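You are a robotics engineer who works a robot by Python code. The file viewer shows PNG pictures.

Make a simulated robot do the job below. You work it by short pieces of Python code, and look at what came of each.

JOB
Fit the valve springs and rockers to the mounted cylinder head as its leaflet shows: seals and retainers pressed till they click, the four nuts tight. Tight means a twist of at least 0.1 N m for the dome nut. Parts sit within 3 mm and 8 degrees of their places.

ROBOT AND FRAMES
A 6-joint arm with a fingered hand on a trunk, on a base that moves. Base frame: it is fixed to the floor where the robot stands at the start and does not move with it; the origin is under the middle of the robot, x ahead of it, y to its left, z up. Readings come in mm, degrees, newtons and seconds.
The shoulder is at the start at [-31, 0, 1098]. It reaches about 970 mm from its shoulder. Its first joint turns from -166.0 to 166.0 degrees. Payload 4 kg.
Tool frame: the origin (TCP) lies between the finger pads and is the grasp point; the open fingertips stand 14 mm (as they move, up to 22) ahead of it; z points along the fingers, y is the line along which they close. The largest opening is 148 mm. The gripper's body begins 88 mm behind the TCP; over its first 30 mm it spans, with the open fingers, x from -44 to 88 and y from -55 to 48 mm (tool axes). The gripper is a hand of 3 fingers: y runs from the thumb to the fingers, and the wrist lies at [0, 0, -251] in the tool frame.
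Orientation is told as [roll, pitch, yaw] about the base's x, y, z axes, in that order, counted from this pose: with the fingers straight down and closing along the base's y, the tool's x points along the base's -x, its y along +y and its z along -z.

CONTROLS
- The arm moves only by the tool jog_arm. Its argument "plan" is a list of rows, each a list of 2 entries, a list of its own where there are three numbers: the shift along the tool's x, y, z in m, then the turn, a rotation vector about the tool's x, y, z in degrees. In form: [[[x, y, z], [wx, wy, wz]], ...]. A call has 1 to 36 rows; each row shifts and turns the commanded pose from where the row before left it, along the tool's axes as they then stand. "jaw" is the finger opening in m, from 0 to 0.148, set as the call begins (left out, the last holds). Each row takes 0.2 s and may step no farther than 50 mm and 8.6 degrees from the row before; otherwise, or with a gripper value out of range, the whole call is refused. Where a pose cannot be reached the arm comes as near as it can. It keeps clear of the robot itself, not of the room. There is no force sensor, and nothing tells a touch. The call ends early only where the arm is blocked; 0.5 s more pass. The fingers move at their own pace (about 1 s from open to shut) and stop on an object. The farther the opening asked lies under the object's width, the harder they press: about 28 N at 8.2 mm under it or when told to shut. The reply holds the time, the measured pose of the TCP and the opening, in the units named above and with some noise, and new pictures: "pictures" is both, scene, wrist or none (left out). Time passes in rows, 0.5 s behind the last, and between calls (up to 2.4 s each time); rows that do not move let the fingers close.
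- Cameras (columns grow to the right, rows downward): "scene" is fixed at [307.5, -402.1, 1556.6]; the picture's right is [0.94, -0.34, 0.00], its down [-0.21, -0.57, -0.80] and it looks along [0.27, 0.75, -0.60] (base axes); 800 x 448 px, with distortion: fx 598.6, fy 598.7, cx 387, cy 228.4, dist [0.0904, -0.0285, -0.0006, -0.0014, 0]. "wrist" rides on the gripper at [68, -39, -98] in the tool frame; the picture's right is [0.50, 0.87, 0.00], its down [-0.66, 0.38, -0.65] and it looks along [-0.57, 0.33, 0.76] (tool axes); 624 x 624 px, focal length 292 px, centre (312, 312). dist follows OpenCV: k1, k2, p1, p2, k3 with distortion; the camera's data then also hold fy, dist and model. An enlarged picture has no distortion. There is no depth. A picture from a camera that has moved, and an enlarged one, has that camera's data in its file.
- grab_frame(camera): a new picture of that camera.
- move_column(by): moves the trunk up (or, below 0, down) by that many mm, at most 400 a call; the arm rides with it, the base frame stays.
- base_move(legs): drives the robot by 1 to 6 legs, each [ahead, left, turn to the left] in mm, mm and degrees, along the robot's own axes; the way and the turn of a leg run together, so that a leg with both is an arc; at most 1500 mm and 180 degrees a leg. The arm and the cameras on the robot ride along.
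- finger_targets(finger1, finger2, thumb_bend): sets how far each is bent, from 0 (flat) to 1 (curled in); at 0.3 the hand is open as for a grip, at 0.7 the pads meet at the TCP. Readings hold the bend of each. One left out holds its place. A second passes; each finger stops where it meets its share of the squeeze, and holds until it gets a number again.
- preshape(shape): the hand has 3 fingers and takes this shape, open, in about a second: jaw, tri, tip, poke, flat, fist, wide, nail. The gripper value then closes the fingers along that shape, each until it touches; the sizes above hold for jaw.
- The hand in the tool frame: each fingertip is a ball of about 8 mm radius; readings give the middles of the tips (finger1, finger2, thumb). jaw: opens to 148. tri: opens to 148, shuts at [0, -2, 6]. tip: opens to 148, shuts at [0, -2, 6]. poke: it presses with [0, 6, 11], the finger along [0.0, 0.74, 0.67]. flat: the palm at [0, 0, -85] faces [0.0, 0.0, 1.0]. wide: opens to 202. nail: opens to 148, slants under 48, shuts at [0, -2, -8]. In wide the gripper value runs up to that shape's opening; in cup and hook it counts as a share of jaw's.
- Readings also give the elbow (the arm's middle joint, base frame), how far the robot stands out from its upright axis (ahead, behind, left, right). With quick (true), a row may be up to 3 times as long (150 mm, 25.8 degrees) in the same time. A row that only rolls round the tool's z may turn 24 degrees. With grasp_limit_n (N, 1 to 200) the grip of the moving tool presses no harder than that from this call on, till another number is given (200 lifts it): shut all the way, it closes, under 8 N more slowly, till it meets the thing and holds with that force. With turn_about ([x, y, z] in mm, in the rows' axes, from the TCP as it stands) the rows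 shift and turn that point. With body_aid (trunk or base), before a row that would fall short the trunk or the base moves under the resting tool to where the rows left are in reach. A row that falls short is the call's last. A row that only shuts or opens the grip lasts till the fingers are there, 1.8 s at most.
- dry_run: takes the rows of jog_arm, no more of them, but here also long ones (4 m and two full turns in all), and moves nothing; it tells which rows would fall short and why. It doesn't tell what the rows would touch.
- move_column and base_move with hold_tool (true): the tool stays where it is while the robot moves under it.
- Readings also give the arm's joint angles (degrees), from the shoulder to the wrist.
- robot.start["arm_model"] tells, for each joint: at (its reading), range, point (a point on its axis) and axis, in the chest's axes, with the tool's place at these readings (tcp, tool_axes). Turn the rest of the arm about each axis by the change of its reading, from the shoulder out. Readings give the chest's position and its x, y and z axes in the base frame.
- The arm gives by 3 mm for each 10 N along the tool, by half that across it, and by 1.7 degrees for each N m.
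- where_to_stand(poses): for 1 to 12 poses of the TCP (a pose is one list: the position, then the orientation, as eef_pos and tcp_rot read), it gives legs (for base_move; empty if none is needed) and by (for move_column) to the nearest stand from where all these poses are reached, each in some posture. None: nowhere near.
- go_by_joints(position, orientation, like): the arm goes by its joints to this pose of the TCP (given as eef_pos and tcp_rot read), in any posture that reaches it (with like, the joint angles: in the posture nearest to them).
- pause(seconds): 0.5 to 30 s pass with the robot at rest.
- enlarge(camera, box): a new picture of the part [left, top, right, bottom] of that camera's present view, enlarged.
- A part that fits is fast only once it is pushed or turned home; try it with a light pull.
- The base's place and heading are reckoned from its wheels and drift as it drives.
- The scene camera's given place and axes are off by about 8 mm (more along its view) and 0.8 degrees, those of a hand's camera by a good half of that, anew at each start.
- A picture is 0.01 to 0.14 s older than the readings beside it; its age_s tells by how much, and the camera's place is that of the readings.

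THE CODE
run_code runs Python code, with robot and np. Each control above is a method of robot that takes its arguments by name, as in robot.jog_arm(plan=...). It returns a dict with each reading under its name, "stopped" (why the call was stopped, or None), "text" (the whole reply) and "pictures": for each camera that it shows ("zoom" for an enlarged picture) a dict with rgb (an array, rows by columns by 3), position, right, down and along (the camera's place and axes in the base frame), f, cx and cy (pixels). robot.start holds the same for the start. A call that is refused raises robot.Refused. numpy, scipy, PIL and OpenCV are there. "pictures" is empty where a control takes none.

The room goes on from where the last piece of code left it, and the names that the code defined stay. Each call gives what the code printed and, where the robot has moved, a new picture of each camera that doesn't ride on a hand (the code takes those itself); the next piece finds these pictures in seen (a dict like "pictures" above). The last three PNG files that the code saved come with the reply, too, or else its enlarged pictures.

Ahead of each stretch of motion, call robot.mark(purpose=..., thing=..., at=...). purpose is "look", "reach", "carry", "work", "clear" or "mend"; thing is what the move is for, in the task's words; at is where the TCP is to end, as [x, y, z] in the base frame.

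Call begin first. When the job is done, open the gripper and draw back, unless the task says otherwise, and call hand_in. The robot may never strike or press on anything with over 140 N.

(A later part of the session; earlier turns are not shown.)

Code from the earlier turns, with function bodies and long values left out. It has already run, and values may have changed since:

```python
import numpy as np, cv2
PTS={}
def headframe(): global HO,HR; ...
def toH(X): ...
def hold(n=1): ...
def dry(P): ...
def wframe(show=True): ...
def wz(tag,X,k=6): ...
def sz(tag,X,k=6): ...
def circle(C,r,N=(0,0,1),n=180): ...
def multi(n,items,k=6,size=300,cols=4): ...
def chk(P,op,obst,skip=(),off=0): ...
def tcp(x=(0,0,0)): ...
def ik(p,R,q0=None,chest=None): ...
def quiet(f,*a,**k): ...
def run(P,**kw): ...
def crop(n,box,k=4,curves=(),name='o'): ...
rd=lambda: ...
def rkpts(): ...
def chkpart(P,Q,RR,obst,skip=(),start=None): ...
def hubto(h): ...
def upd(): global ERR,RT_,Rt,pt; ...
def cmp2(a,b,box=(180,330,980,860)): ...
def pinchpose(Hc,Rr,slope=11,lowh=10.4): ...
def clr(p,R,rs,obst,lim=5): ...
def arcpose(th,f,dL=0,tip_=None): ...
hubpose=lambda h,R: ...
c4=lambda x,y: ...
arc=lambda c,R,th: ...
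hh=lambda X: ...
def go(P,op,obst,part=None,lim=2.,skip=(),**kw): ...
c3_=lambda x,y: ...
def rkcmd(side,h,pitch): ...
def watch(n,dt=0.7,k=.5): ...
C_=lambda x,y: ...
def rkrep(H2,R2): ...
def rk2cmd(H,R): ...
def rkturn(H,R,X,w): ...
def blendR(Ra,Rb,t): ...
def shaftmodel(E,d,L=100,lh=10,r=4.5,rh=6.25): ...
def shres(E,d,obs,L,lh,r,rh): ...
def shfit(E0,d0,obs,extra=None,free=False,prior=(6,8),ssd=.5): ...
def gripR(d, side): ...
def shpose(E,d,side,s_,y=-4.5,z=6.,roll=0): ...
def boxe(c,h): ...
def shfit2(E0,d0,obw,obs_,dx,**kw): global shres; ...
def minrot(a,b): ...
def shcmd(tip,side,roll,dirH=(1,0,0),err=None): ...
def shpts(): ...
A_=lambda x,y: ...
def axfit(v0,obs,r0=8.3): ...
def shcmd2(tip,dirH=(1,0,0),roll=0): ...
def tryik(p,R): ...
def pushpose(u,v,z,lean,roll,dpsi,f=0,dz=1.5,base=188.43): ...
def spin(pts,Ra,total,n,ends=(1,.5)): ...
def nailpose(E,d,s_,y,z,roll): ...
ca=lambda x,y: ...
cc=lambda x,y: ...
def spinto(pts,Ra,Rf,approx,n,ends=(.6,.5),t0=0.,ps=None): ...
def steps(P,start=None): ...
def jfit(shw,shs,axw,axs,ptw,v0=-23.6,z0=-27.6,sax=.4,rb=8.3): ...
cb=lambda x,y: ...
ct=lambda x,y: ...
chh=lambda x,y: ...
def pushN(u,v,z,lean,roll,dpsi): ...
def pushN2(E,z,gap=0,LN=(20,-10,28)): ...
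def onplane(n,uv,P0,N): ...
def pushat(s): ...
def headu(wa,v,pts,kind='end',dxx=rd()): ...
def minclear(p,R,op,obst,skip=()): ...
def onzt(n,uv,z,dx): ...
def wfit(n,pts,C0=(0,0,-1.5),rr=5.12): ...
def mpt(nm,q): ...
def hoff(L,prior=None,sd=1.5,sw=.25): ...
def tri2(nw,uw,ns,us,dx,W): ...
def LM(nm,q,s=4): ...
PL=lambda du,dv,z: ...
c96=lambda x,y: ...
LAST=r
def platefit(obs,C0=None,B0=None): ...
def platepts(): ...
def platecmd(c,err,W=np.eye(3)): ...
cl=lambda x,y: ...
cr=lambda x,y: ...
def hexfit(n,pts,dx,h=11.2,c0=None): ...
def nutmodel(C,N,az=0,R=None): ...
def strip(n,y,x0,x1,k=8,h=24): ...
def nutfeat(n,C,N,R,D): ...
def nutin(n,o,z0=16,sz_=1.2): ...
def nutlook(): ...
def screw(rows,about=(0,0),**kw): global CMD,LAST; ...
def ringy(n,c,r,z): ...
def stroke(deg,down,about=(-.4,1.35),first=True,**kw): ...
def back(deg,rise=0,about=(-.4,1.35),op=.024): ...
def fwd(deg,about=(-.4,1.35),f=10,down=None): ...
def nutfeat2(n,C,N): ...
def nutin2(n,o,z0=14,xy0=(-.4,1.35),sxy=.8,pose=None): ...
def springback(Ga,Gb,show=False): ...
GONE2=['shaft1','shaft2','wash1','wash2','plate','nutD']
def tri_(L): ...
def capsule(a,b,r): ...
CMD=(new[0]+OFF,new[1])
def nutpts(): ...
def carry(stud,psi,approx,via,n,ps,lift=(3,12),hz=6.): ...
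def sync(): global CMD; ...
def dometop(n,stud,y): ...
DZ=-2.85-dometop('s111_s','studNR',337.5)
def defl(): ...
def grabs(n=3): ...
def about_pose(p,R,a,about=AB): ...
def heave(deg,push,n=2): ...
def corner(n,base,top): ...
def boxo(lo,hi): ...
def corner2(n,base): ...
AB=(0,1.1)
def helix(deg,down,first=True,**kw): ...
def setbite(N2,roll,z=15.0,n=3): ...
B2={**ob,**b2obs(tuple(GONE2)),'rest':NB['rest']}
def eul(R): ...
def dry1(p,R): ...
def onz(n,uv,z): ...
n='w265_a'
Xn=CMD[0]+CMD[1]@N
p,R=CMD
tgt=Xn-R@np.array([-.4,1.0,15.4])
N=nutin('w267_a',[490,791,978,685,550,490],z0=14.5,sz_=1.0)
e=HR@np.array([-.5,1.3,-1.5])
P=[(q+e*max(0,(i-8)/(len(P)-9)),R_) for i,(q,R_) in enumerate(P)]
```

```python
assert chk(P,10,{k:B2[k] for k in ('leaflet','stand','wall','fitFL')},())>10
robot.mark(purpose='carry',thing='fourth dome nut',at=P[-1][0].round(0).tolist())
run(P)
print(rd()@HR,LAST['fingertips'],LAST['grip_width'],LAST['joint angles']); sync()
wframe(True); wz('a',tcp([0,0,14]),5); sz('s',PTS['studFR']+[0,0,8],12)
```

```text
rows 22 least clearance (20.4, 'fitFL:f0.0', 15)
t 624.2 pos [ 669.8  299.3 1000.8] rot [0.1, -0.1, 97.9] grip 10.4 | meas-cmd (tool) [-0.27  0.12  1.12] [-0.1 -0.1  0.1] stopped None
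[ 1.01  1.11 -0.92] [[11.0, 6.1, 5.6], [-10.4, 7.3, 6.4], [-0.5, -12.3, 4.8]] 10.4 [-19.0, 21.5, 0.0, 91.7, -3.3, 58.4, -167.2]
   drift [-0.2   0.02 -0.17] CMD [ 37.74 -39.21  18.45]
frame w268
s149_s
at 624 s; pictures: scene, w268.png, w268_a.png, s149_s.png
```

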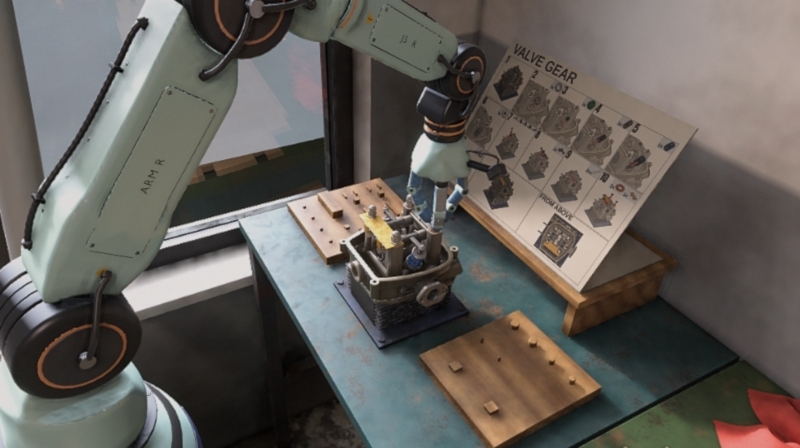

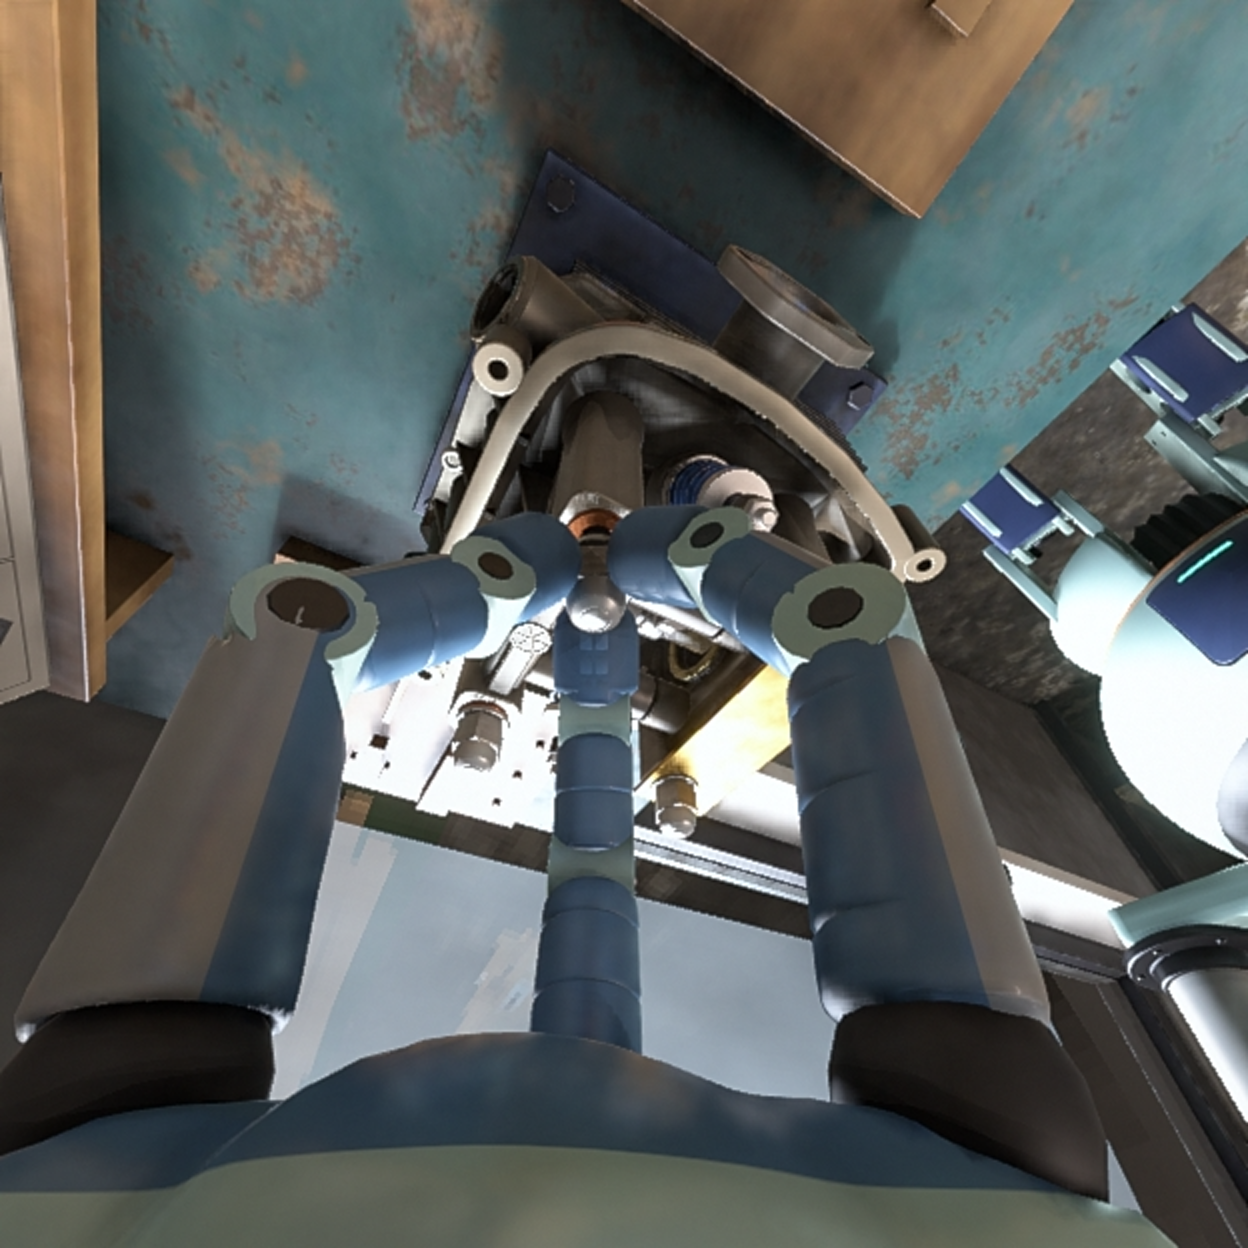

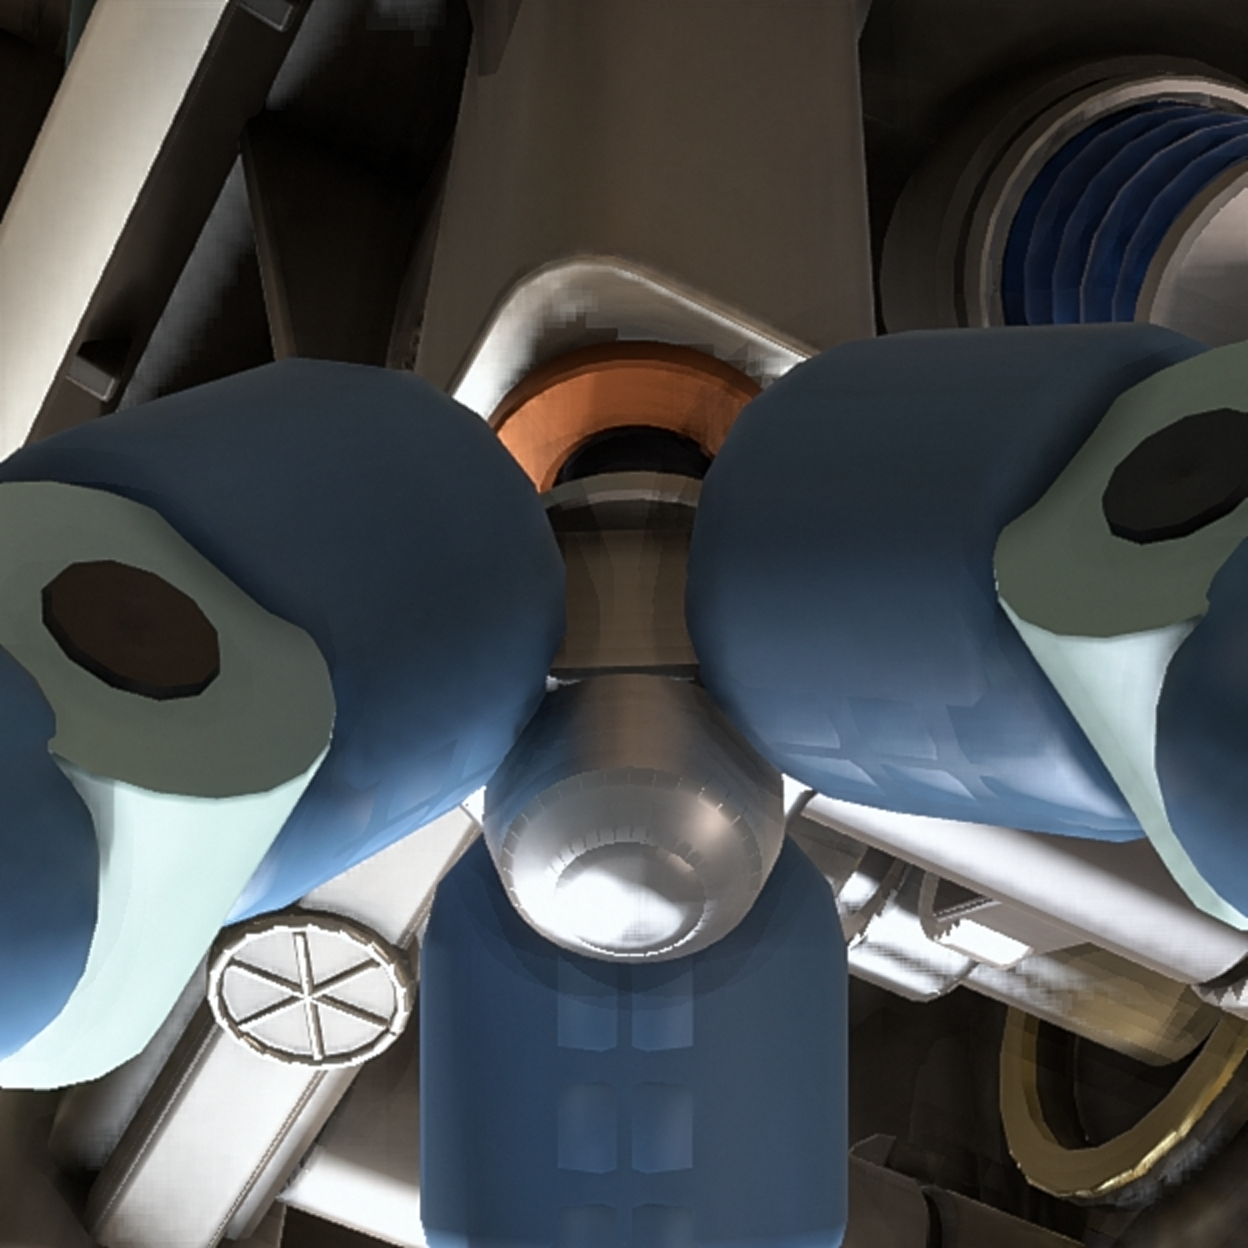

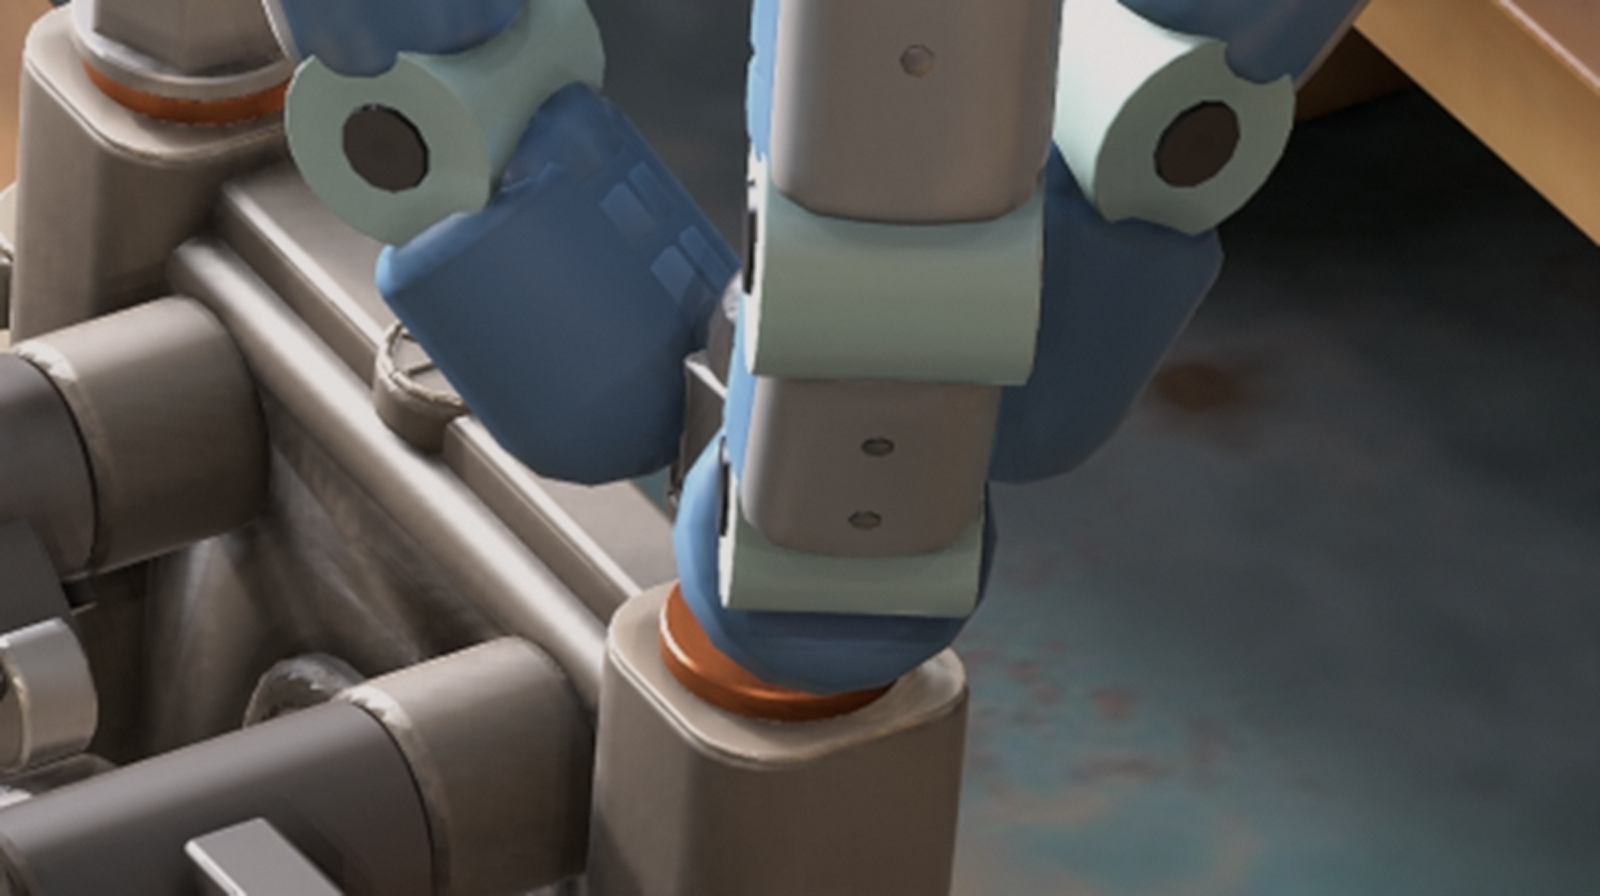

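```python
NIN=nutin('w268_a',[483,784,962,668,533,473],z0=14,sz_=1.0)
print([k for k in PTS])
multi('wrist',[(k,PTS[k]) for k in ('star','earFR','earNR')],k=6,size=300,cols=4)
```

```text
nut base in tool [-0.44  1.13 14.33] tilt [-1.8  1.2] sd [0.24 0.27 0.29 0.8  1.26] res [-0.7  0.7 -0.1 -0.2 -0.1  0.4]
['studNR', 'studNL', 'studFR', 'studFL', 'stemR', 'stemL', 'earNL', 'earNR', 'earFR', 'star', 'bossR', 'bossL', 'seatA', 'seatB', 'blueA', 'blueB', 'yelA', 'yelB', 'retA', 'retB', 'sealA', 'sealB', 'b1FL', 'peg1', 'peg2', 'peg3', 'peg4', 'b1NR', 'b1NL', 'b1FR', 'guideR', 'stepR', 'padR', 'seatB0', 'peg5', 'peg6', 'sealA0', 'padL', 'stepL', 'guideL', 'capNR', 'capFL']
at 624 s; pictures: multi.png
```

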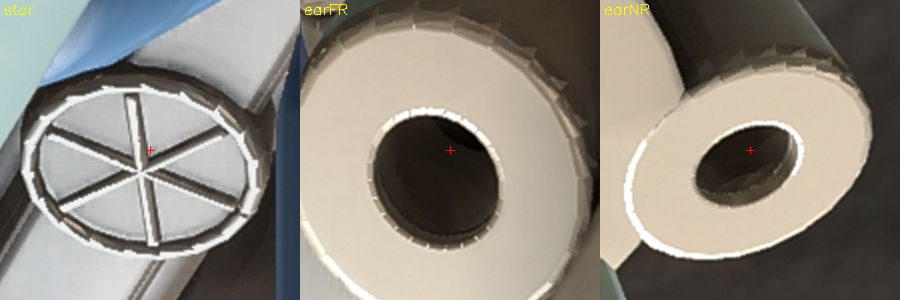

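```python
dh,Rh=hoff([LM('star',(141,173)),LM('earFR',(436,178)),LM('earNR',(749,163))])
p,R=CMD
Xb=p+dh+Rh@R@NIN
print('nut base (H)',toH(Xb).round(2),'stud',toH(PTS['studFR']).round(2))
inv=lambda X:p+(X-p-dh)@Rh
S=PTS['studFR']*[1,1,0]+[0,0,HO[2]]
k=np.array([0,0,1.])
crop('w268_a',(430,220,830,620),3,[inv(circle(S+[0,0,-7],8,k,73)),inv(circle(S+[0,0,-9],8,k,73)),inv(circle(S+[0,0,-7],3.4,k,73)),inv(circle(S+[0,0,-7],4.4,k,73))])
```

```text
hand offset (H) [-0.11 -0.87 -0.85] turn [-0.04 -0.02 -0.21] sd [0.23 0.37 0.36] res [ 0.1  0.4  0.3 -0.6 -0.3  0.1]
nut base (H) [ 36.51 -39.65   3.27] stud [ 37.14 -40.12   0.12]
at 624 s; pictures: o.png
```

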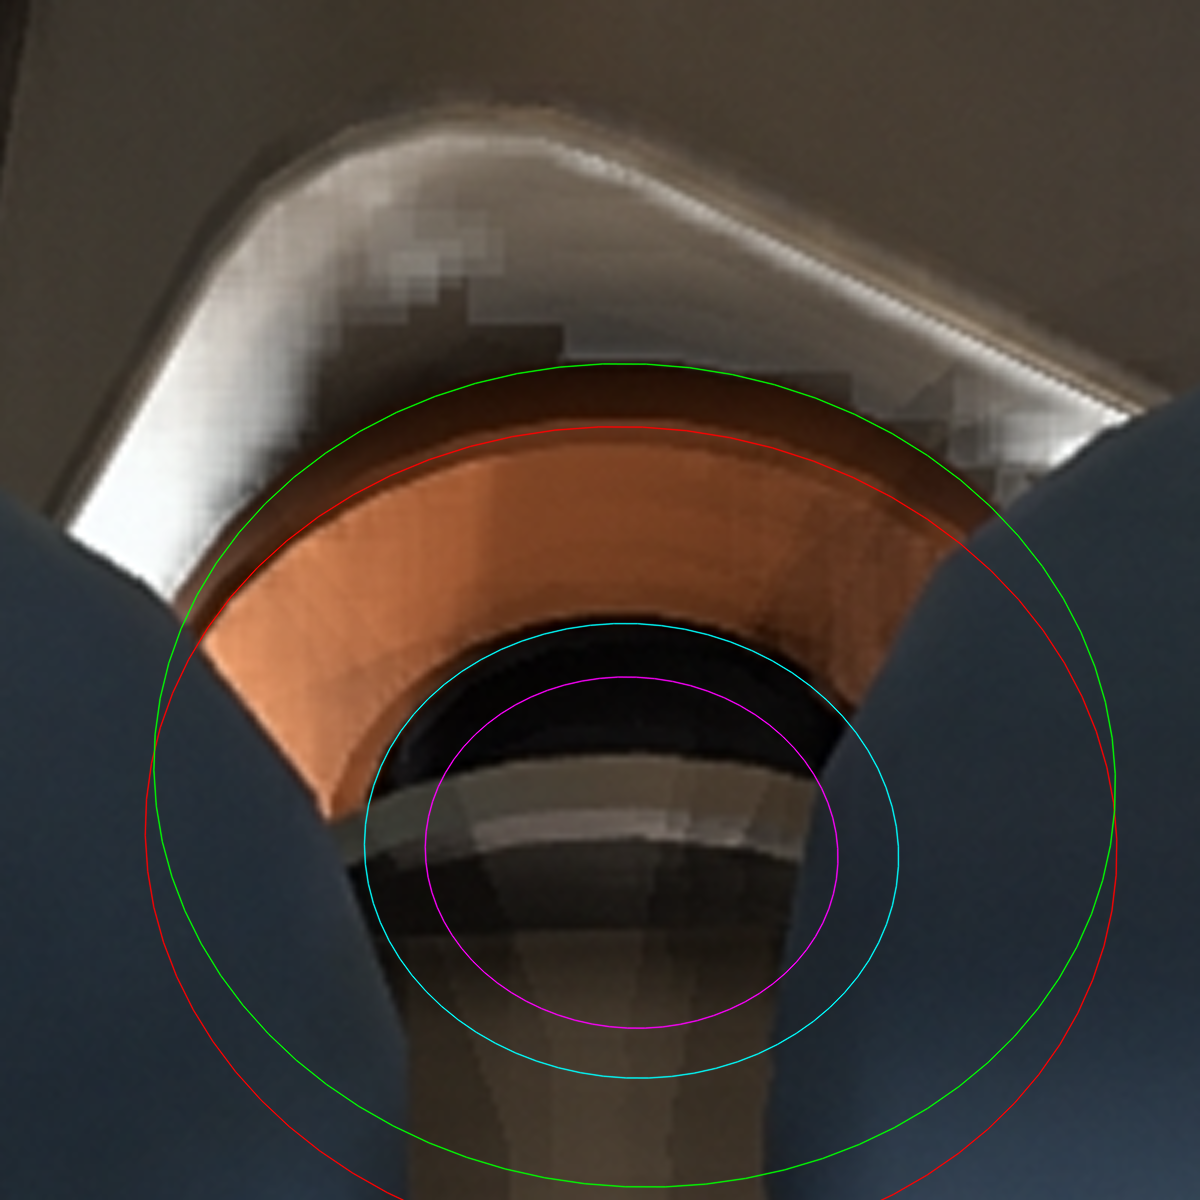

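```python
p,R=CMD
d=np.r_[(PTS['studFR']-Xb)[:2],HO[2]-1.8-1.3-Xb[2]]; print(d@HR)
robot.mark(purpose='carry',thing='fourth dome nut',at=(p+d).round(0).tolist())
run([(p+d*[a,a,b],R) for a,b in ((.8,.2),(1,.45),(1,.75),(1,1))])
print(rd()@HR,LAST['fingertips'],LAST['grip_width']); sync()
wframe(False); wz('a',tcp([0,0,14]),5)
multi('wrist',[(k,PTS[k]) for k in ('star','earFR','earNR')],k=6,size=300,cols=4)
```

```text
[ 0.63 -0.47 -6.37]
t 625.4 pos [669.3 297.1 994.6] rot [0.0, 0.0, 97.8] grip 10.0 | meas-cmd (tool) [1.39 1.36 0.79] [-0.01 -0.    0.17] stopped None
[-0.23 -0.54 -0.59] [[11.0, 6.1, 5.6], [-11.2, 7.0, 5.9], [-0.5, -12.3, 4.8]] 10.0
   drift [-0.05 -0.14  0.05] CMD [ 38.32 -39.83  12.13]
frame w269
at 625 s; pictures: scene, w269_a.png, multi.png
```

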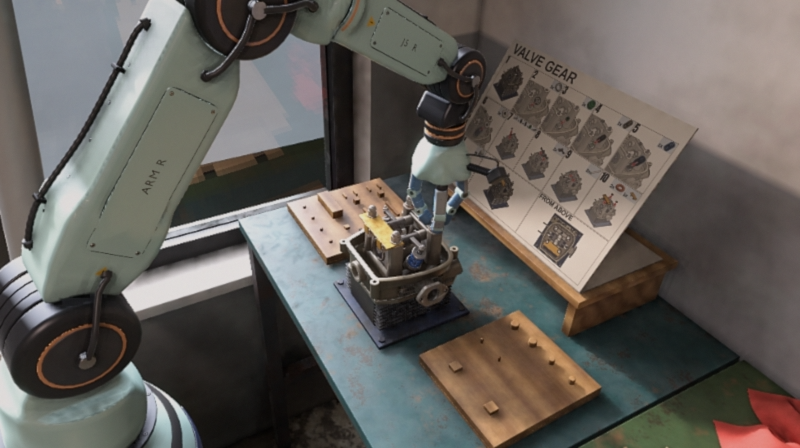

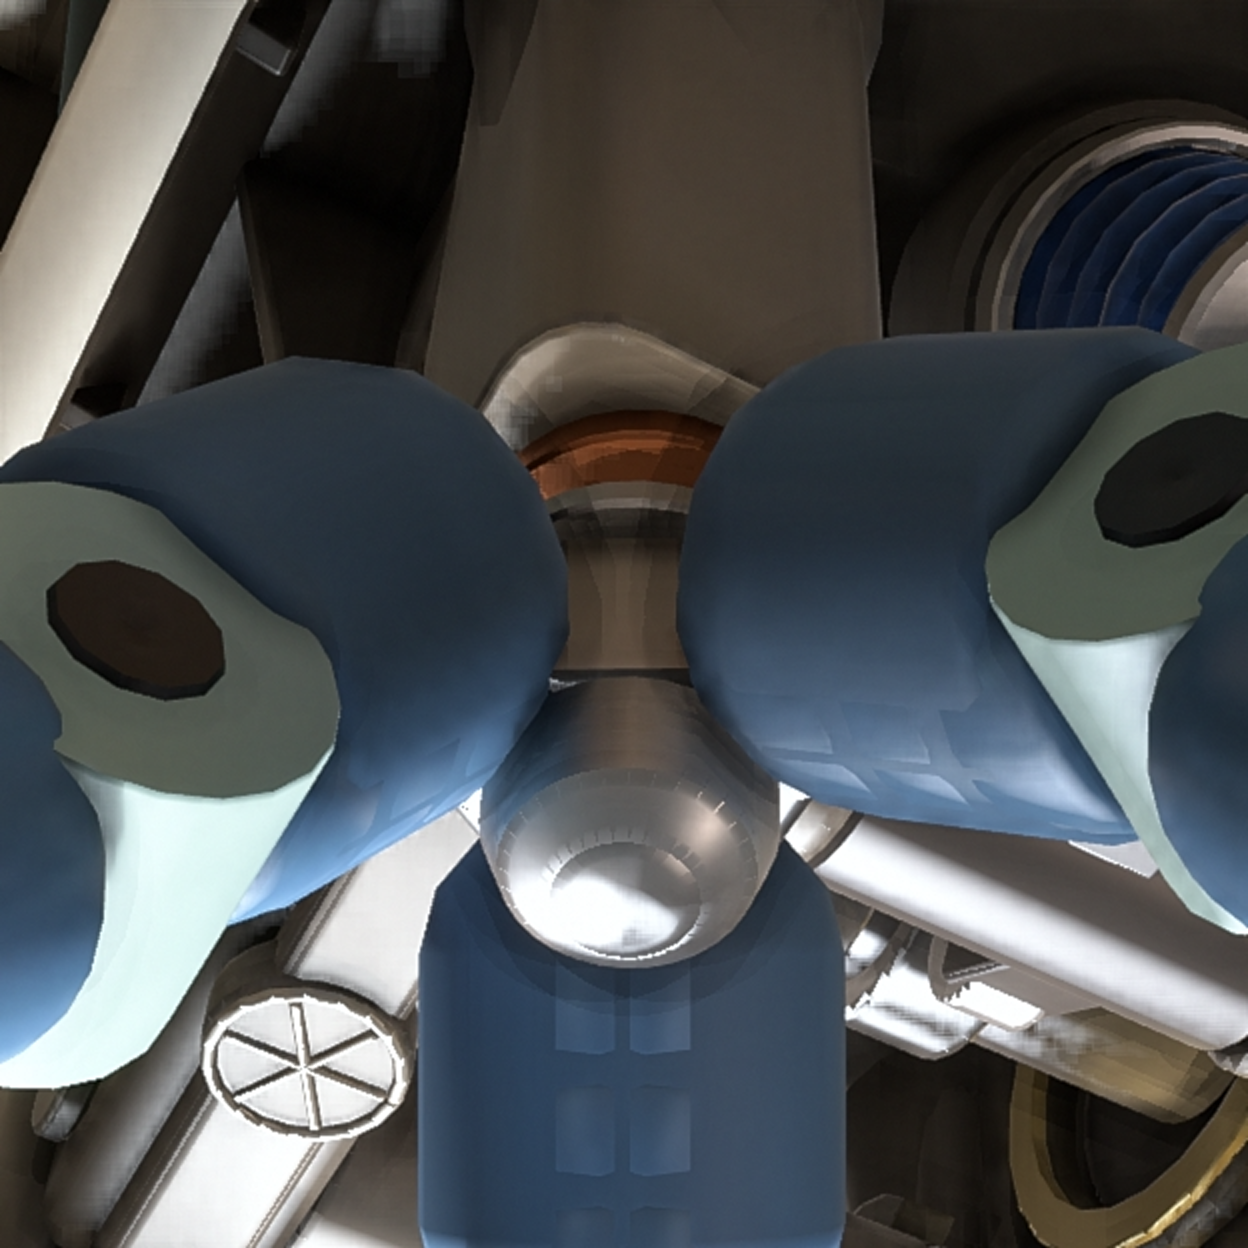

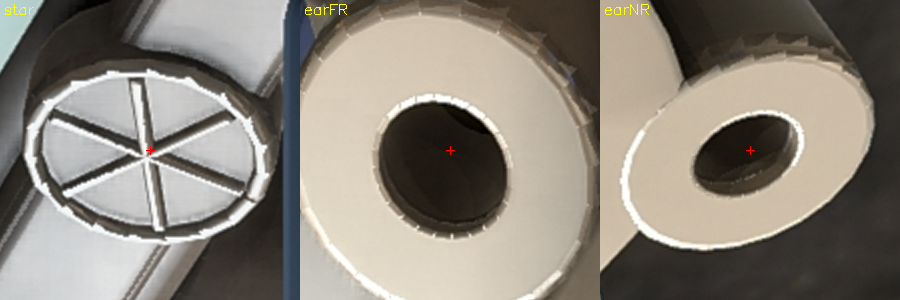

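```python
NIN=nutin('w269_a',[480,780,967,671,538,482],z0=14,sz_=1.0)
dh,Rh=hoff([LM('star',(146,157)),LM('earFR',(444,166)),LM('earNR',(748,153))])
p,R=CMD
Xb=p+dh+Rh@R@NIN
print('nut base (H)',toH(Xb).round(2),'stud',toH(PTS['studFR']).round(2))
# clearance through a whole turn
w=min(minclear(*about_pose(p,R,a),24,B2,('studFR','towerFR')) for a in range(0,340,10)); print(w)
w=min(minclear(about_pose(p,R,a)[0]-[0,0,4],about_pose(p,R,a)[1],24,B2,('studFR','towerFR')) for a in range(0,340,10)); print(w)
print(LAST['joint angles'],LAST["joints allow a turn about the tool's z of"])
```

```text
nut base in tool [-0.96  1.28 14.4 ] tilt [-0.9  0.6] sd [0.24 0.27 0.29 0.8  1.25] res [-0.9  0.8 -0.4  0.   1.5 -1.2]
hand offset (H) [-0.1  -0.68  0.09] turn [ 0.03 -0.08 -0.19] sd [0.22 0.35 0.35] res [ 0.2  0.5  0.1 -0.5 -0.3  0.1]
nut base (H) [ 36.98 -39.53  -2.19] stud [ 37.14 -40.12   0.12]
(11.1, 'wall1')
(7.1, 'wall1')
[-18.9, 21.9, 0.0, 92.0, -3.3, 57.6, -167.2] [340.0, 0.0]
at 625 s; pictures: none, as the robot has not moved
```

```python
robot.mark(purpose='work',thing='fourth dome nut',at=(CMD[0]-[0,0,1.2]).round(0).tolist())
helix(334,1.3,first=False)
print('bend',defl())
wframe(False); wz('a',tcp([0,0,14]),5); sz('s',PTS['studFR']+[0,0,6],12)
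```

```text
t 628.6 stopped None rd [-0.39  1.09  0.47] rot err [-0.02 -0.33 -0.1 ] j7 166.6 tips [[11.0, 6.1, 5.6], [-12.1, 5.7, 6.0], [-0.5, -12.3, 4.8]]
bend -1.8932184326633035
frame w270
s150_s
at 629 s; pictures: scene, w270_a.png, s150_s.png
```

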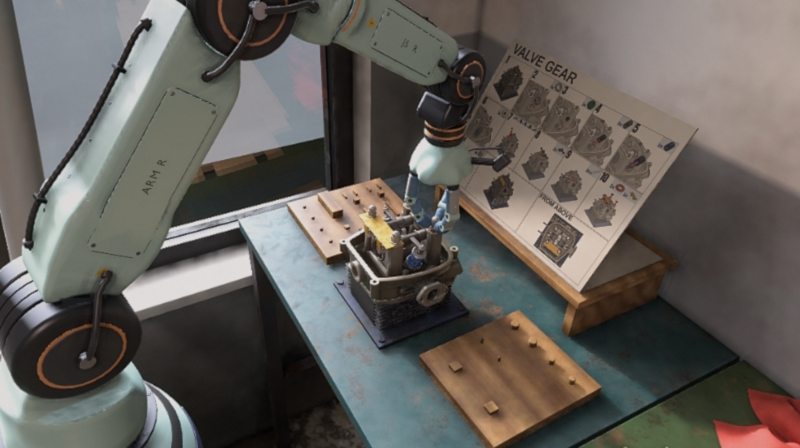

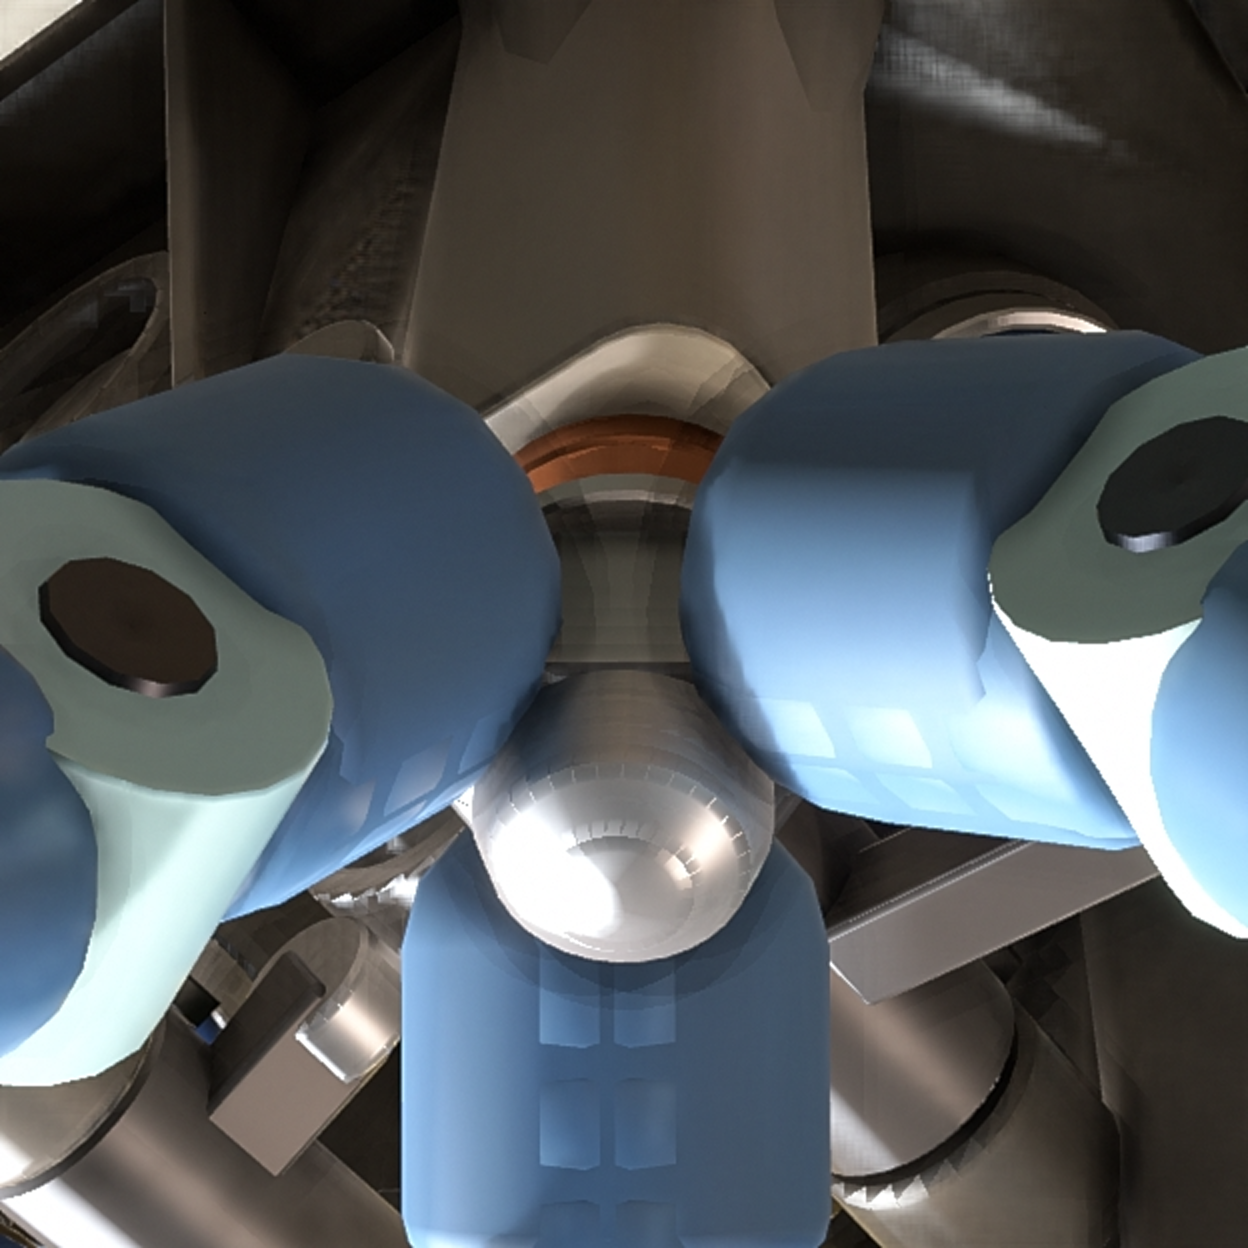

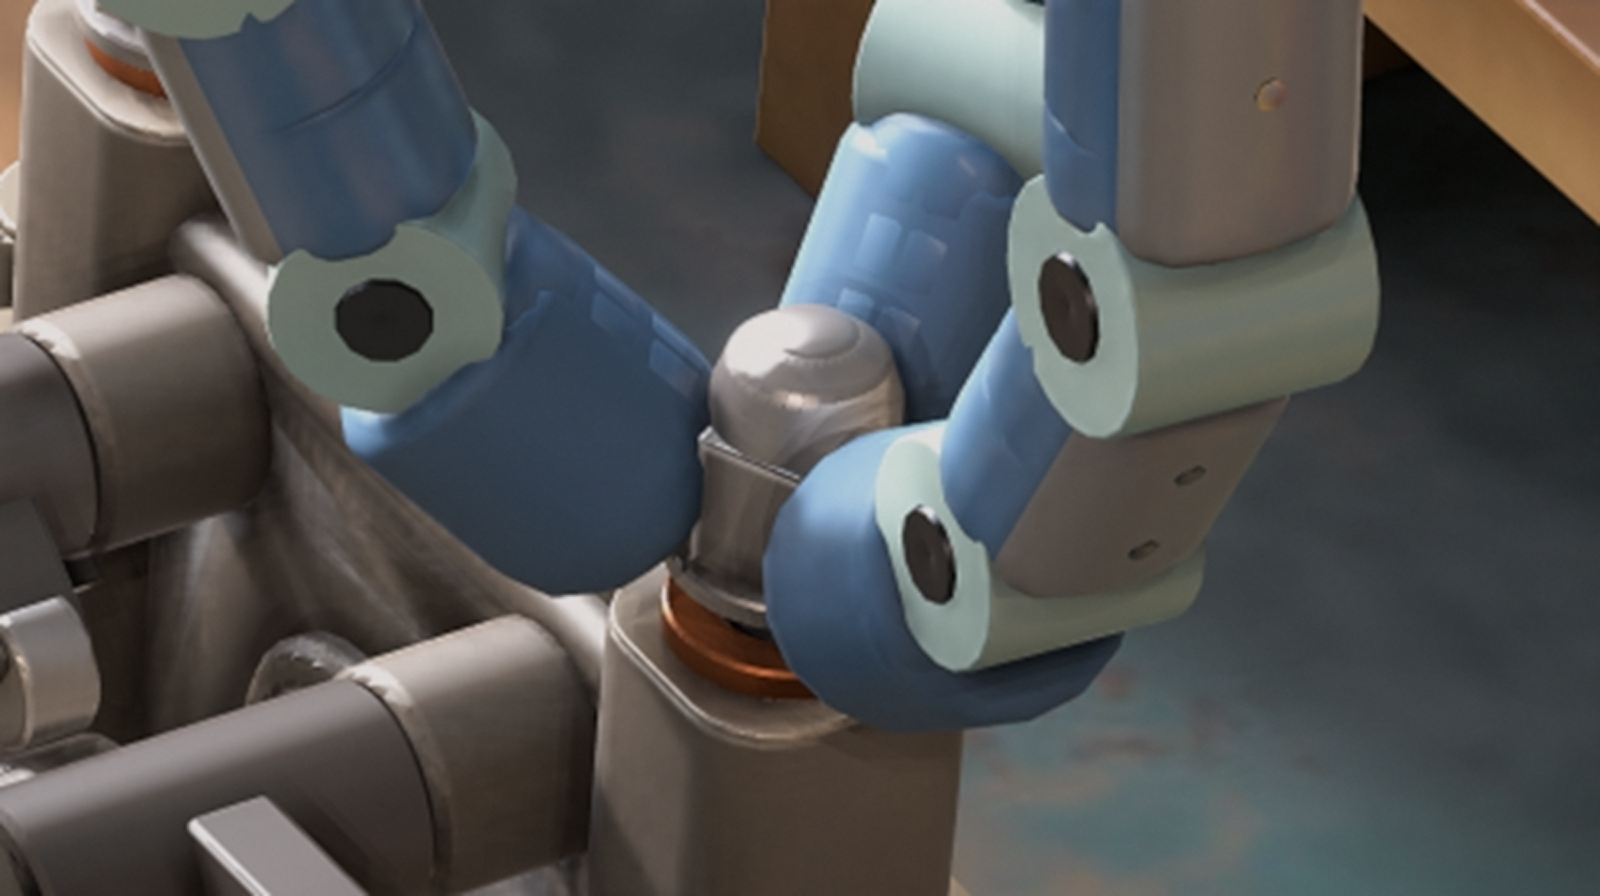

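```python
print('DZ',DZ,'base z',dometop('s150_s','studFR',305)+DZ)
NIN=nutin('w270_a',[473,775,962,663,531,474],z0=14,sz_=1.0)
sync(); print(toH(CMD[0]),'-> base by CMD',toH(CMD[0])[2]-NIN[2], 'axis by CMD',toH(CMD[0]+CMD[1]@np.array([*AB,0])))
```

```text
DZ 0.7703421812332145 base z -2.900415135704975
nut base in tool [-0.52  0.78 13.97] tilt [-0.7  0.3] sd [0.24 0.27 0.29 0.79 1.25] res [-0.8  0.8 -0.6  0.1  1.2 -0.8]
   drift [0.01 0.14 0.04] CMD [ 38.23 -39.2   10.86]
[ 38.23 -39.2   10.86] -> base by CMD -3.1103242872034613 axis by CMD [ 37.23 -39.68  10.86]
at 629 s; pictures: scene
```

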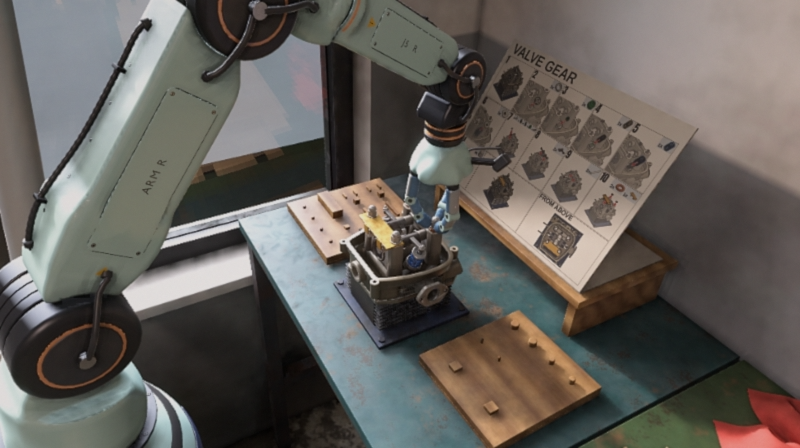

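```python
helix(-336,-2.1,jaw=.024)
wframe(False); wz('a',tcp([0,0,14]),5)
```

```text
t 632.9 stopped None rd [1.32 0.11 0.73] rot err [ 0.06  0.07 -0.07] j7 -169.2 tips [[17.2, 9.4, 4.6], [-17.6, 9.4, 5.8], [-0.5, -20.3, 5.4]]
frame w271
at 633 s; pictures: scene, w271_a.png
```

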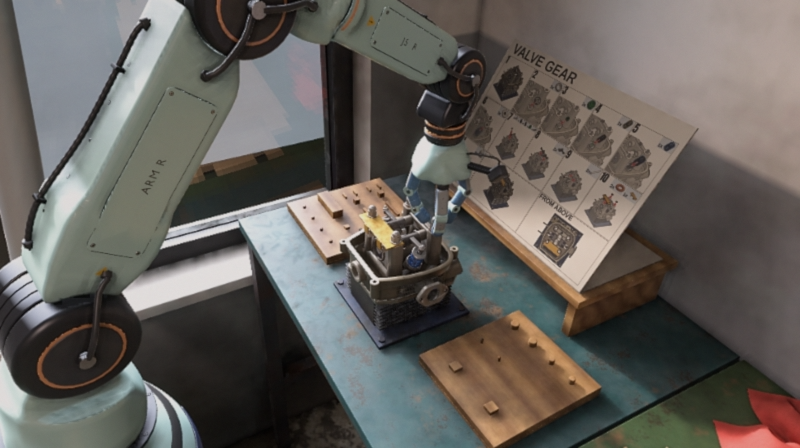

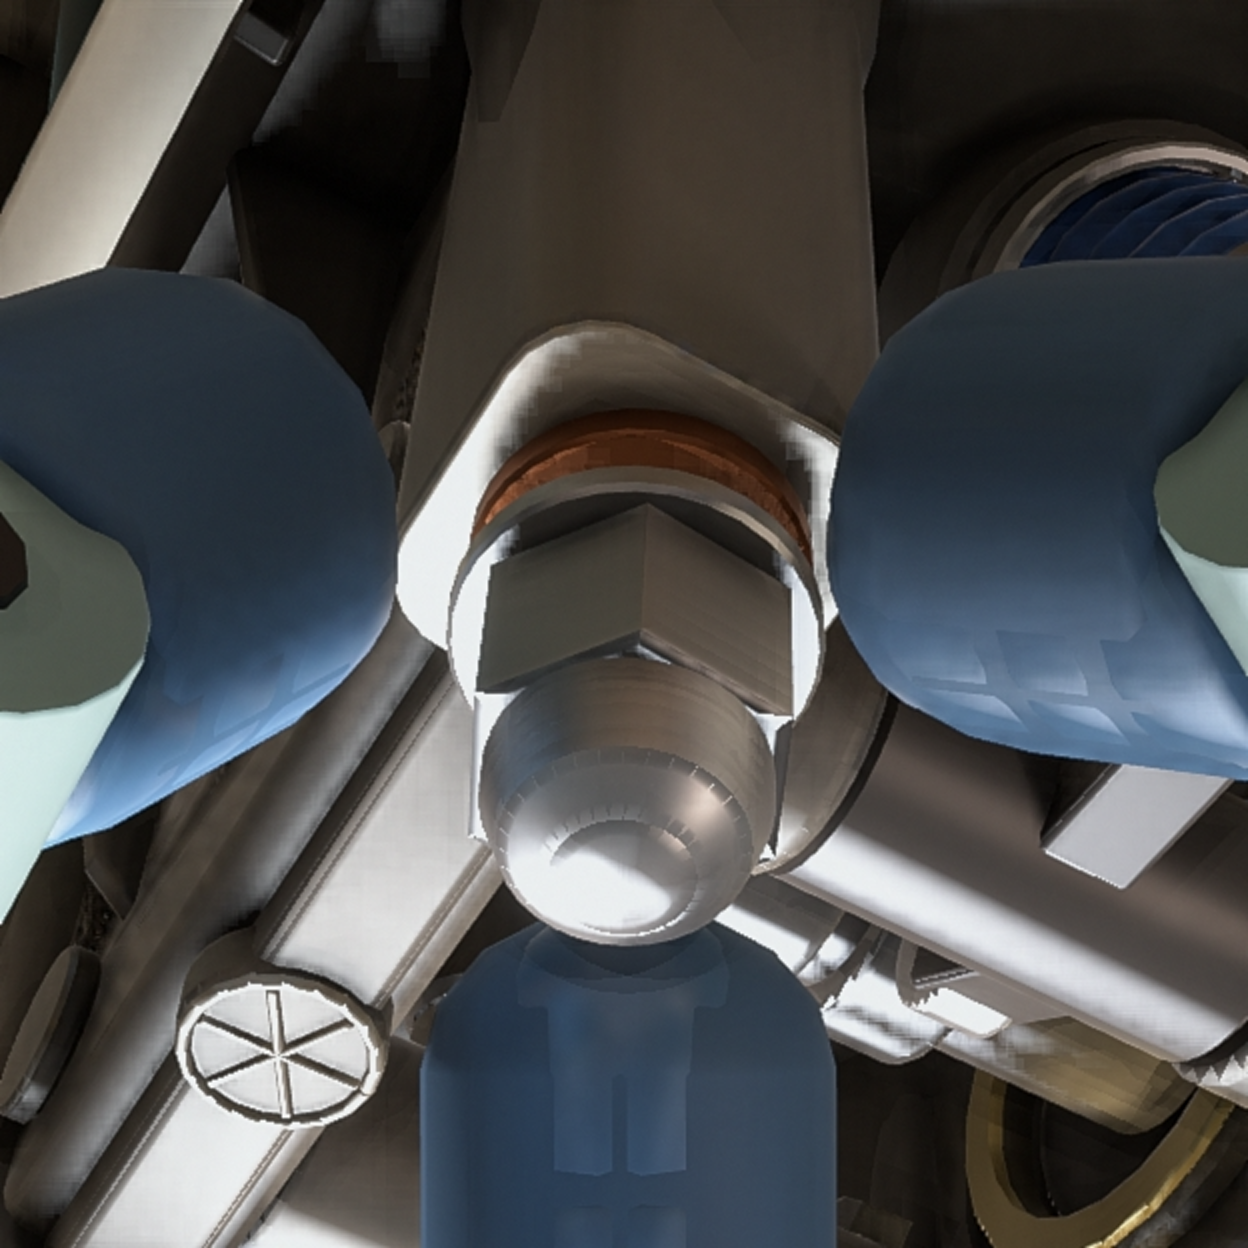

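```python
N2=nutin2('w271_a',[481,777,945,447,824,466],z0=15.3)
assert abs(N2[2]-15.2)<1.2 and np.hypot(N2[0]+.3,N2[1]-1.1)<1.2
helix(336,1.2,jaw=0,grasp_limit_n=10); print('bend',defl())
sz('s',PTS['studFR']+[0,0,6],12)
```

```text
nut base in tool [-1.91  1.64 16.89] sd [0.18 0.09 0.26] res [-0.7 -0.3 -1.6 -2.2  3.3  1.6]
Traceback (most recent call last):
  File "code546", line 2, in <module>
    assert abs(N2[2]-15.2)<1.2 and np.hypot(N2[0]+.3,N2[1]-1.1)<1.2
           ^^^^^^^^^^^^^^^^^^^^^^^^^^^^^^^^^^^^^^^^^^^^^^^^^^^^^^^^
AssertionError
at 633 s; pictures: none, as the robot has not moved
```

```python
def helix2(deg,down,pre=0.,**kw):
    n=int(np.ceil(abs(deg)/24)); k=np.round(np.linspace(0,down,n+1),1)
    return screw([(pre,0),(0,0)]+[(float(round(d,1)),round(deg/n,2)) for d in np.diff(k)],about=AB,quick=True,**kw)
helix2(336,1.2,pre=1.3,jaw=0,grasp_limit_n=10); print('bend',defl())
wframe(False); wz('a',tcp([0,0,14]),5); sz('s',PTS['studFR']+[0,0,6],12)
```

```text
t 636.6 stopped None rd [ 1.53 -0.35 -0.07] rot err [ 0.28 -0.14 -0.07] j7 166.7 tips [[10.2, 6.4, 4.9], [-12.5, 6.6, 5.9], [0.7, -11.7, 4.8]]
bend -2.1361010072835143
frame w272
s151_s
at 637 s; pictures: scene, w272_a.png, s151_s.png
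```

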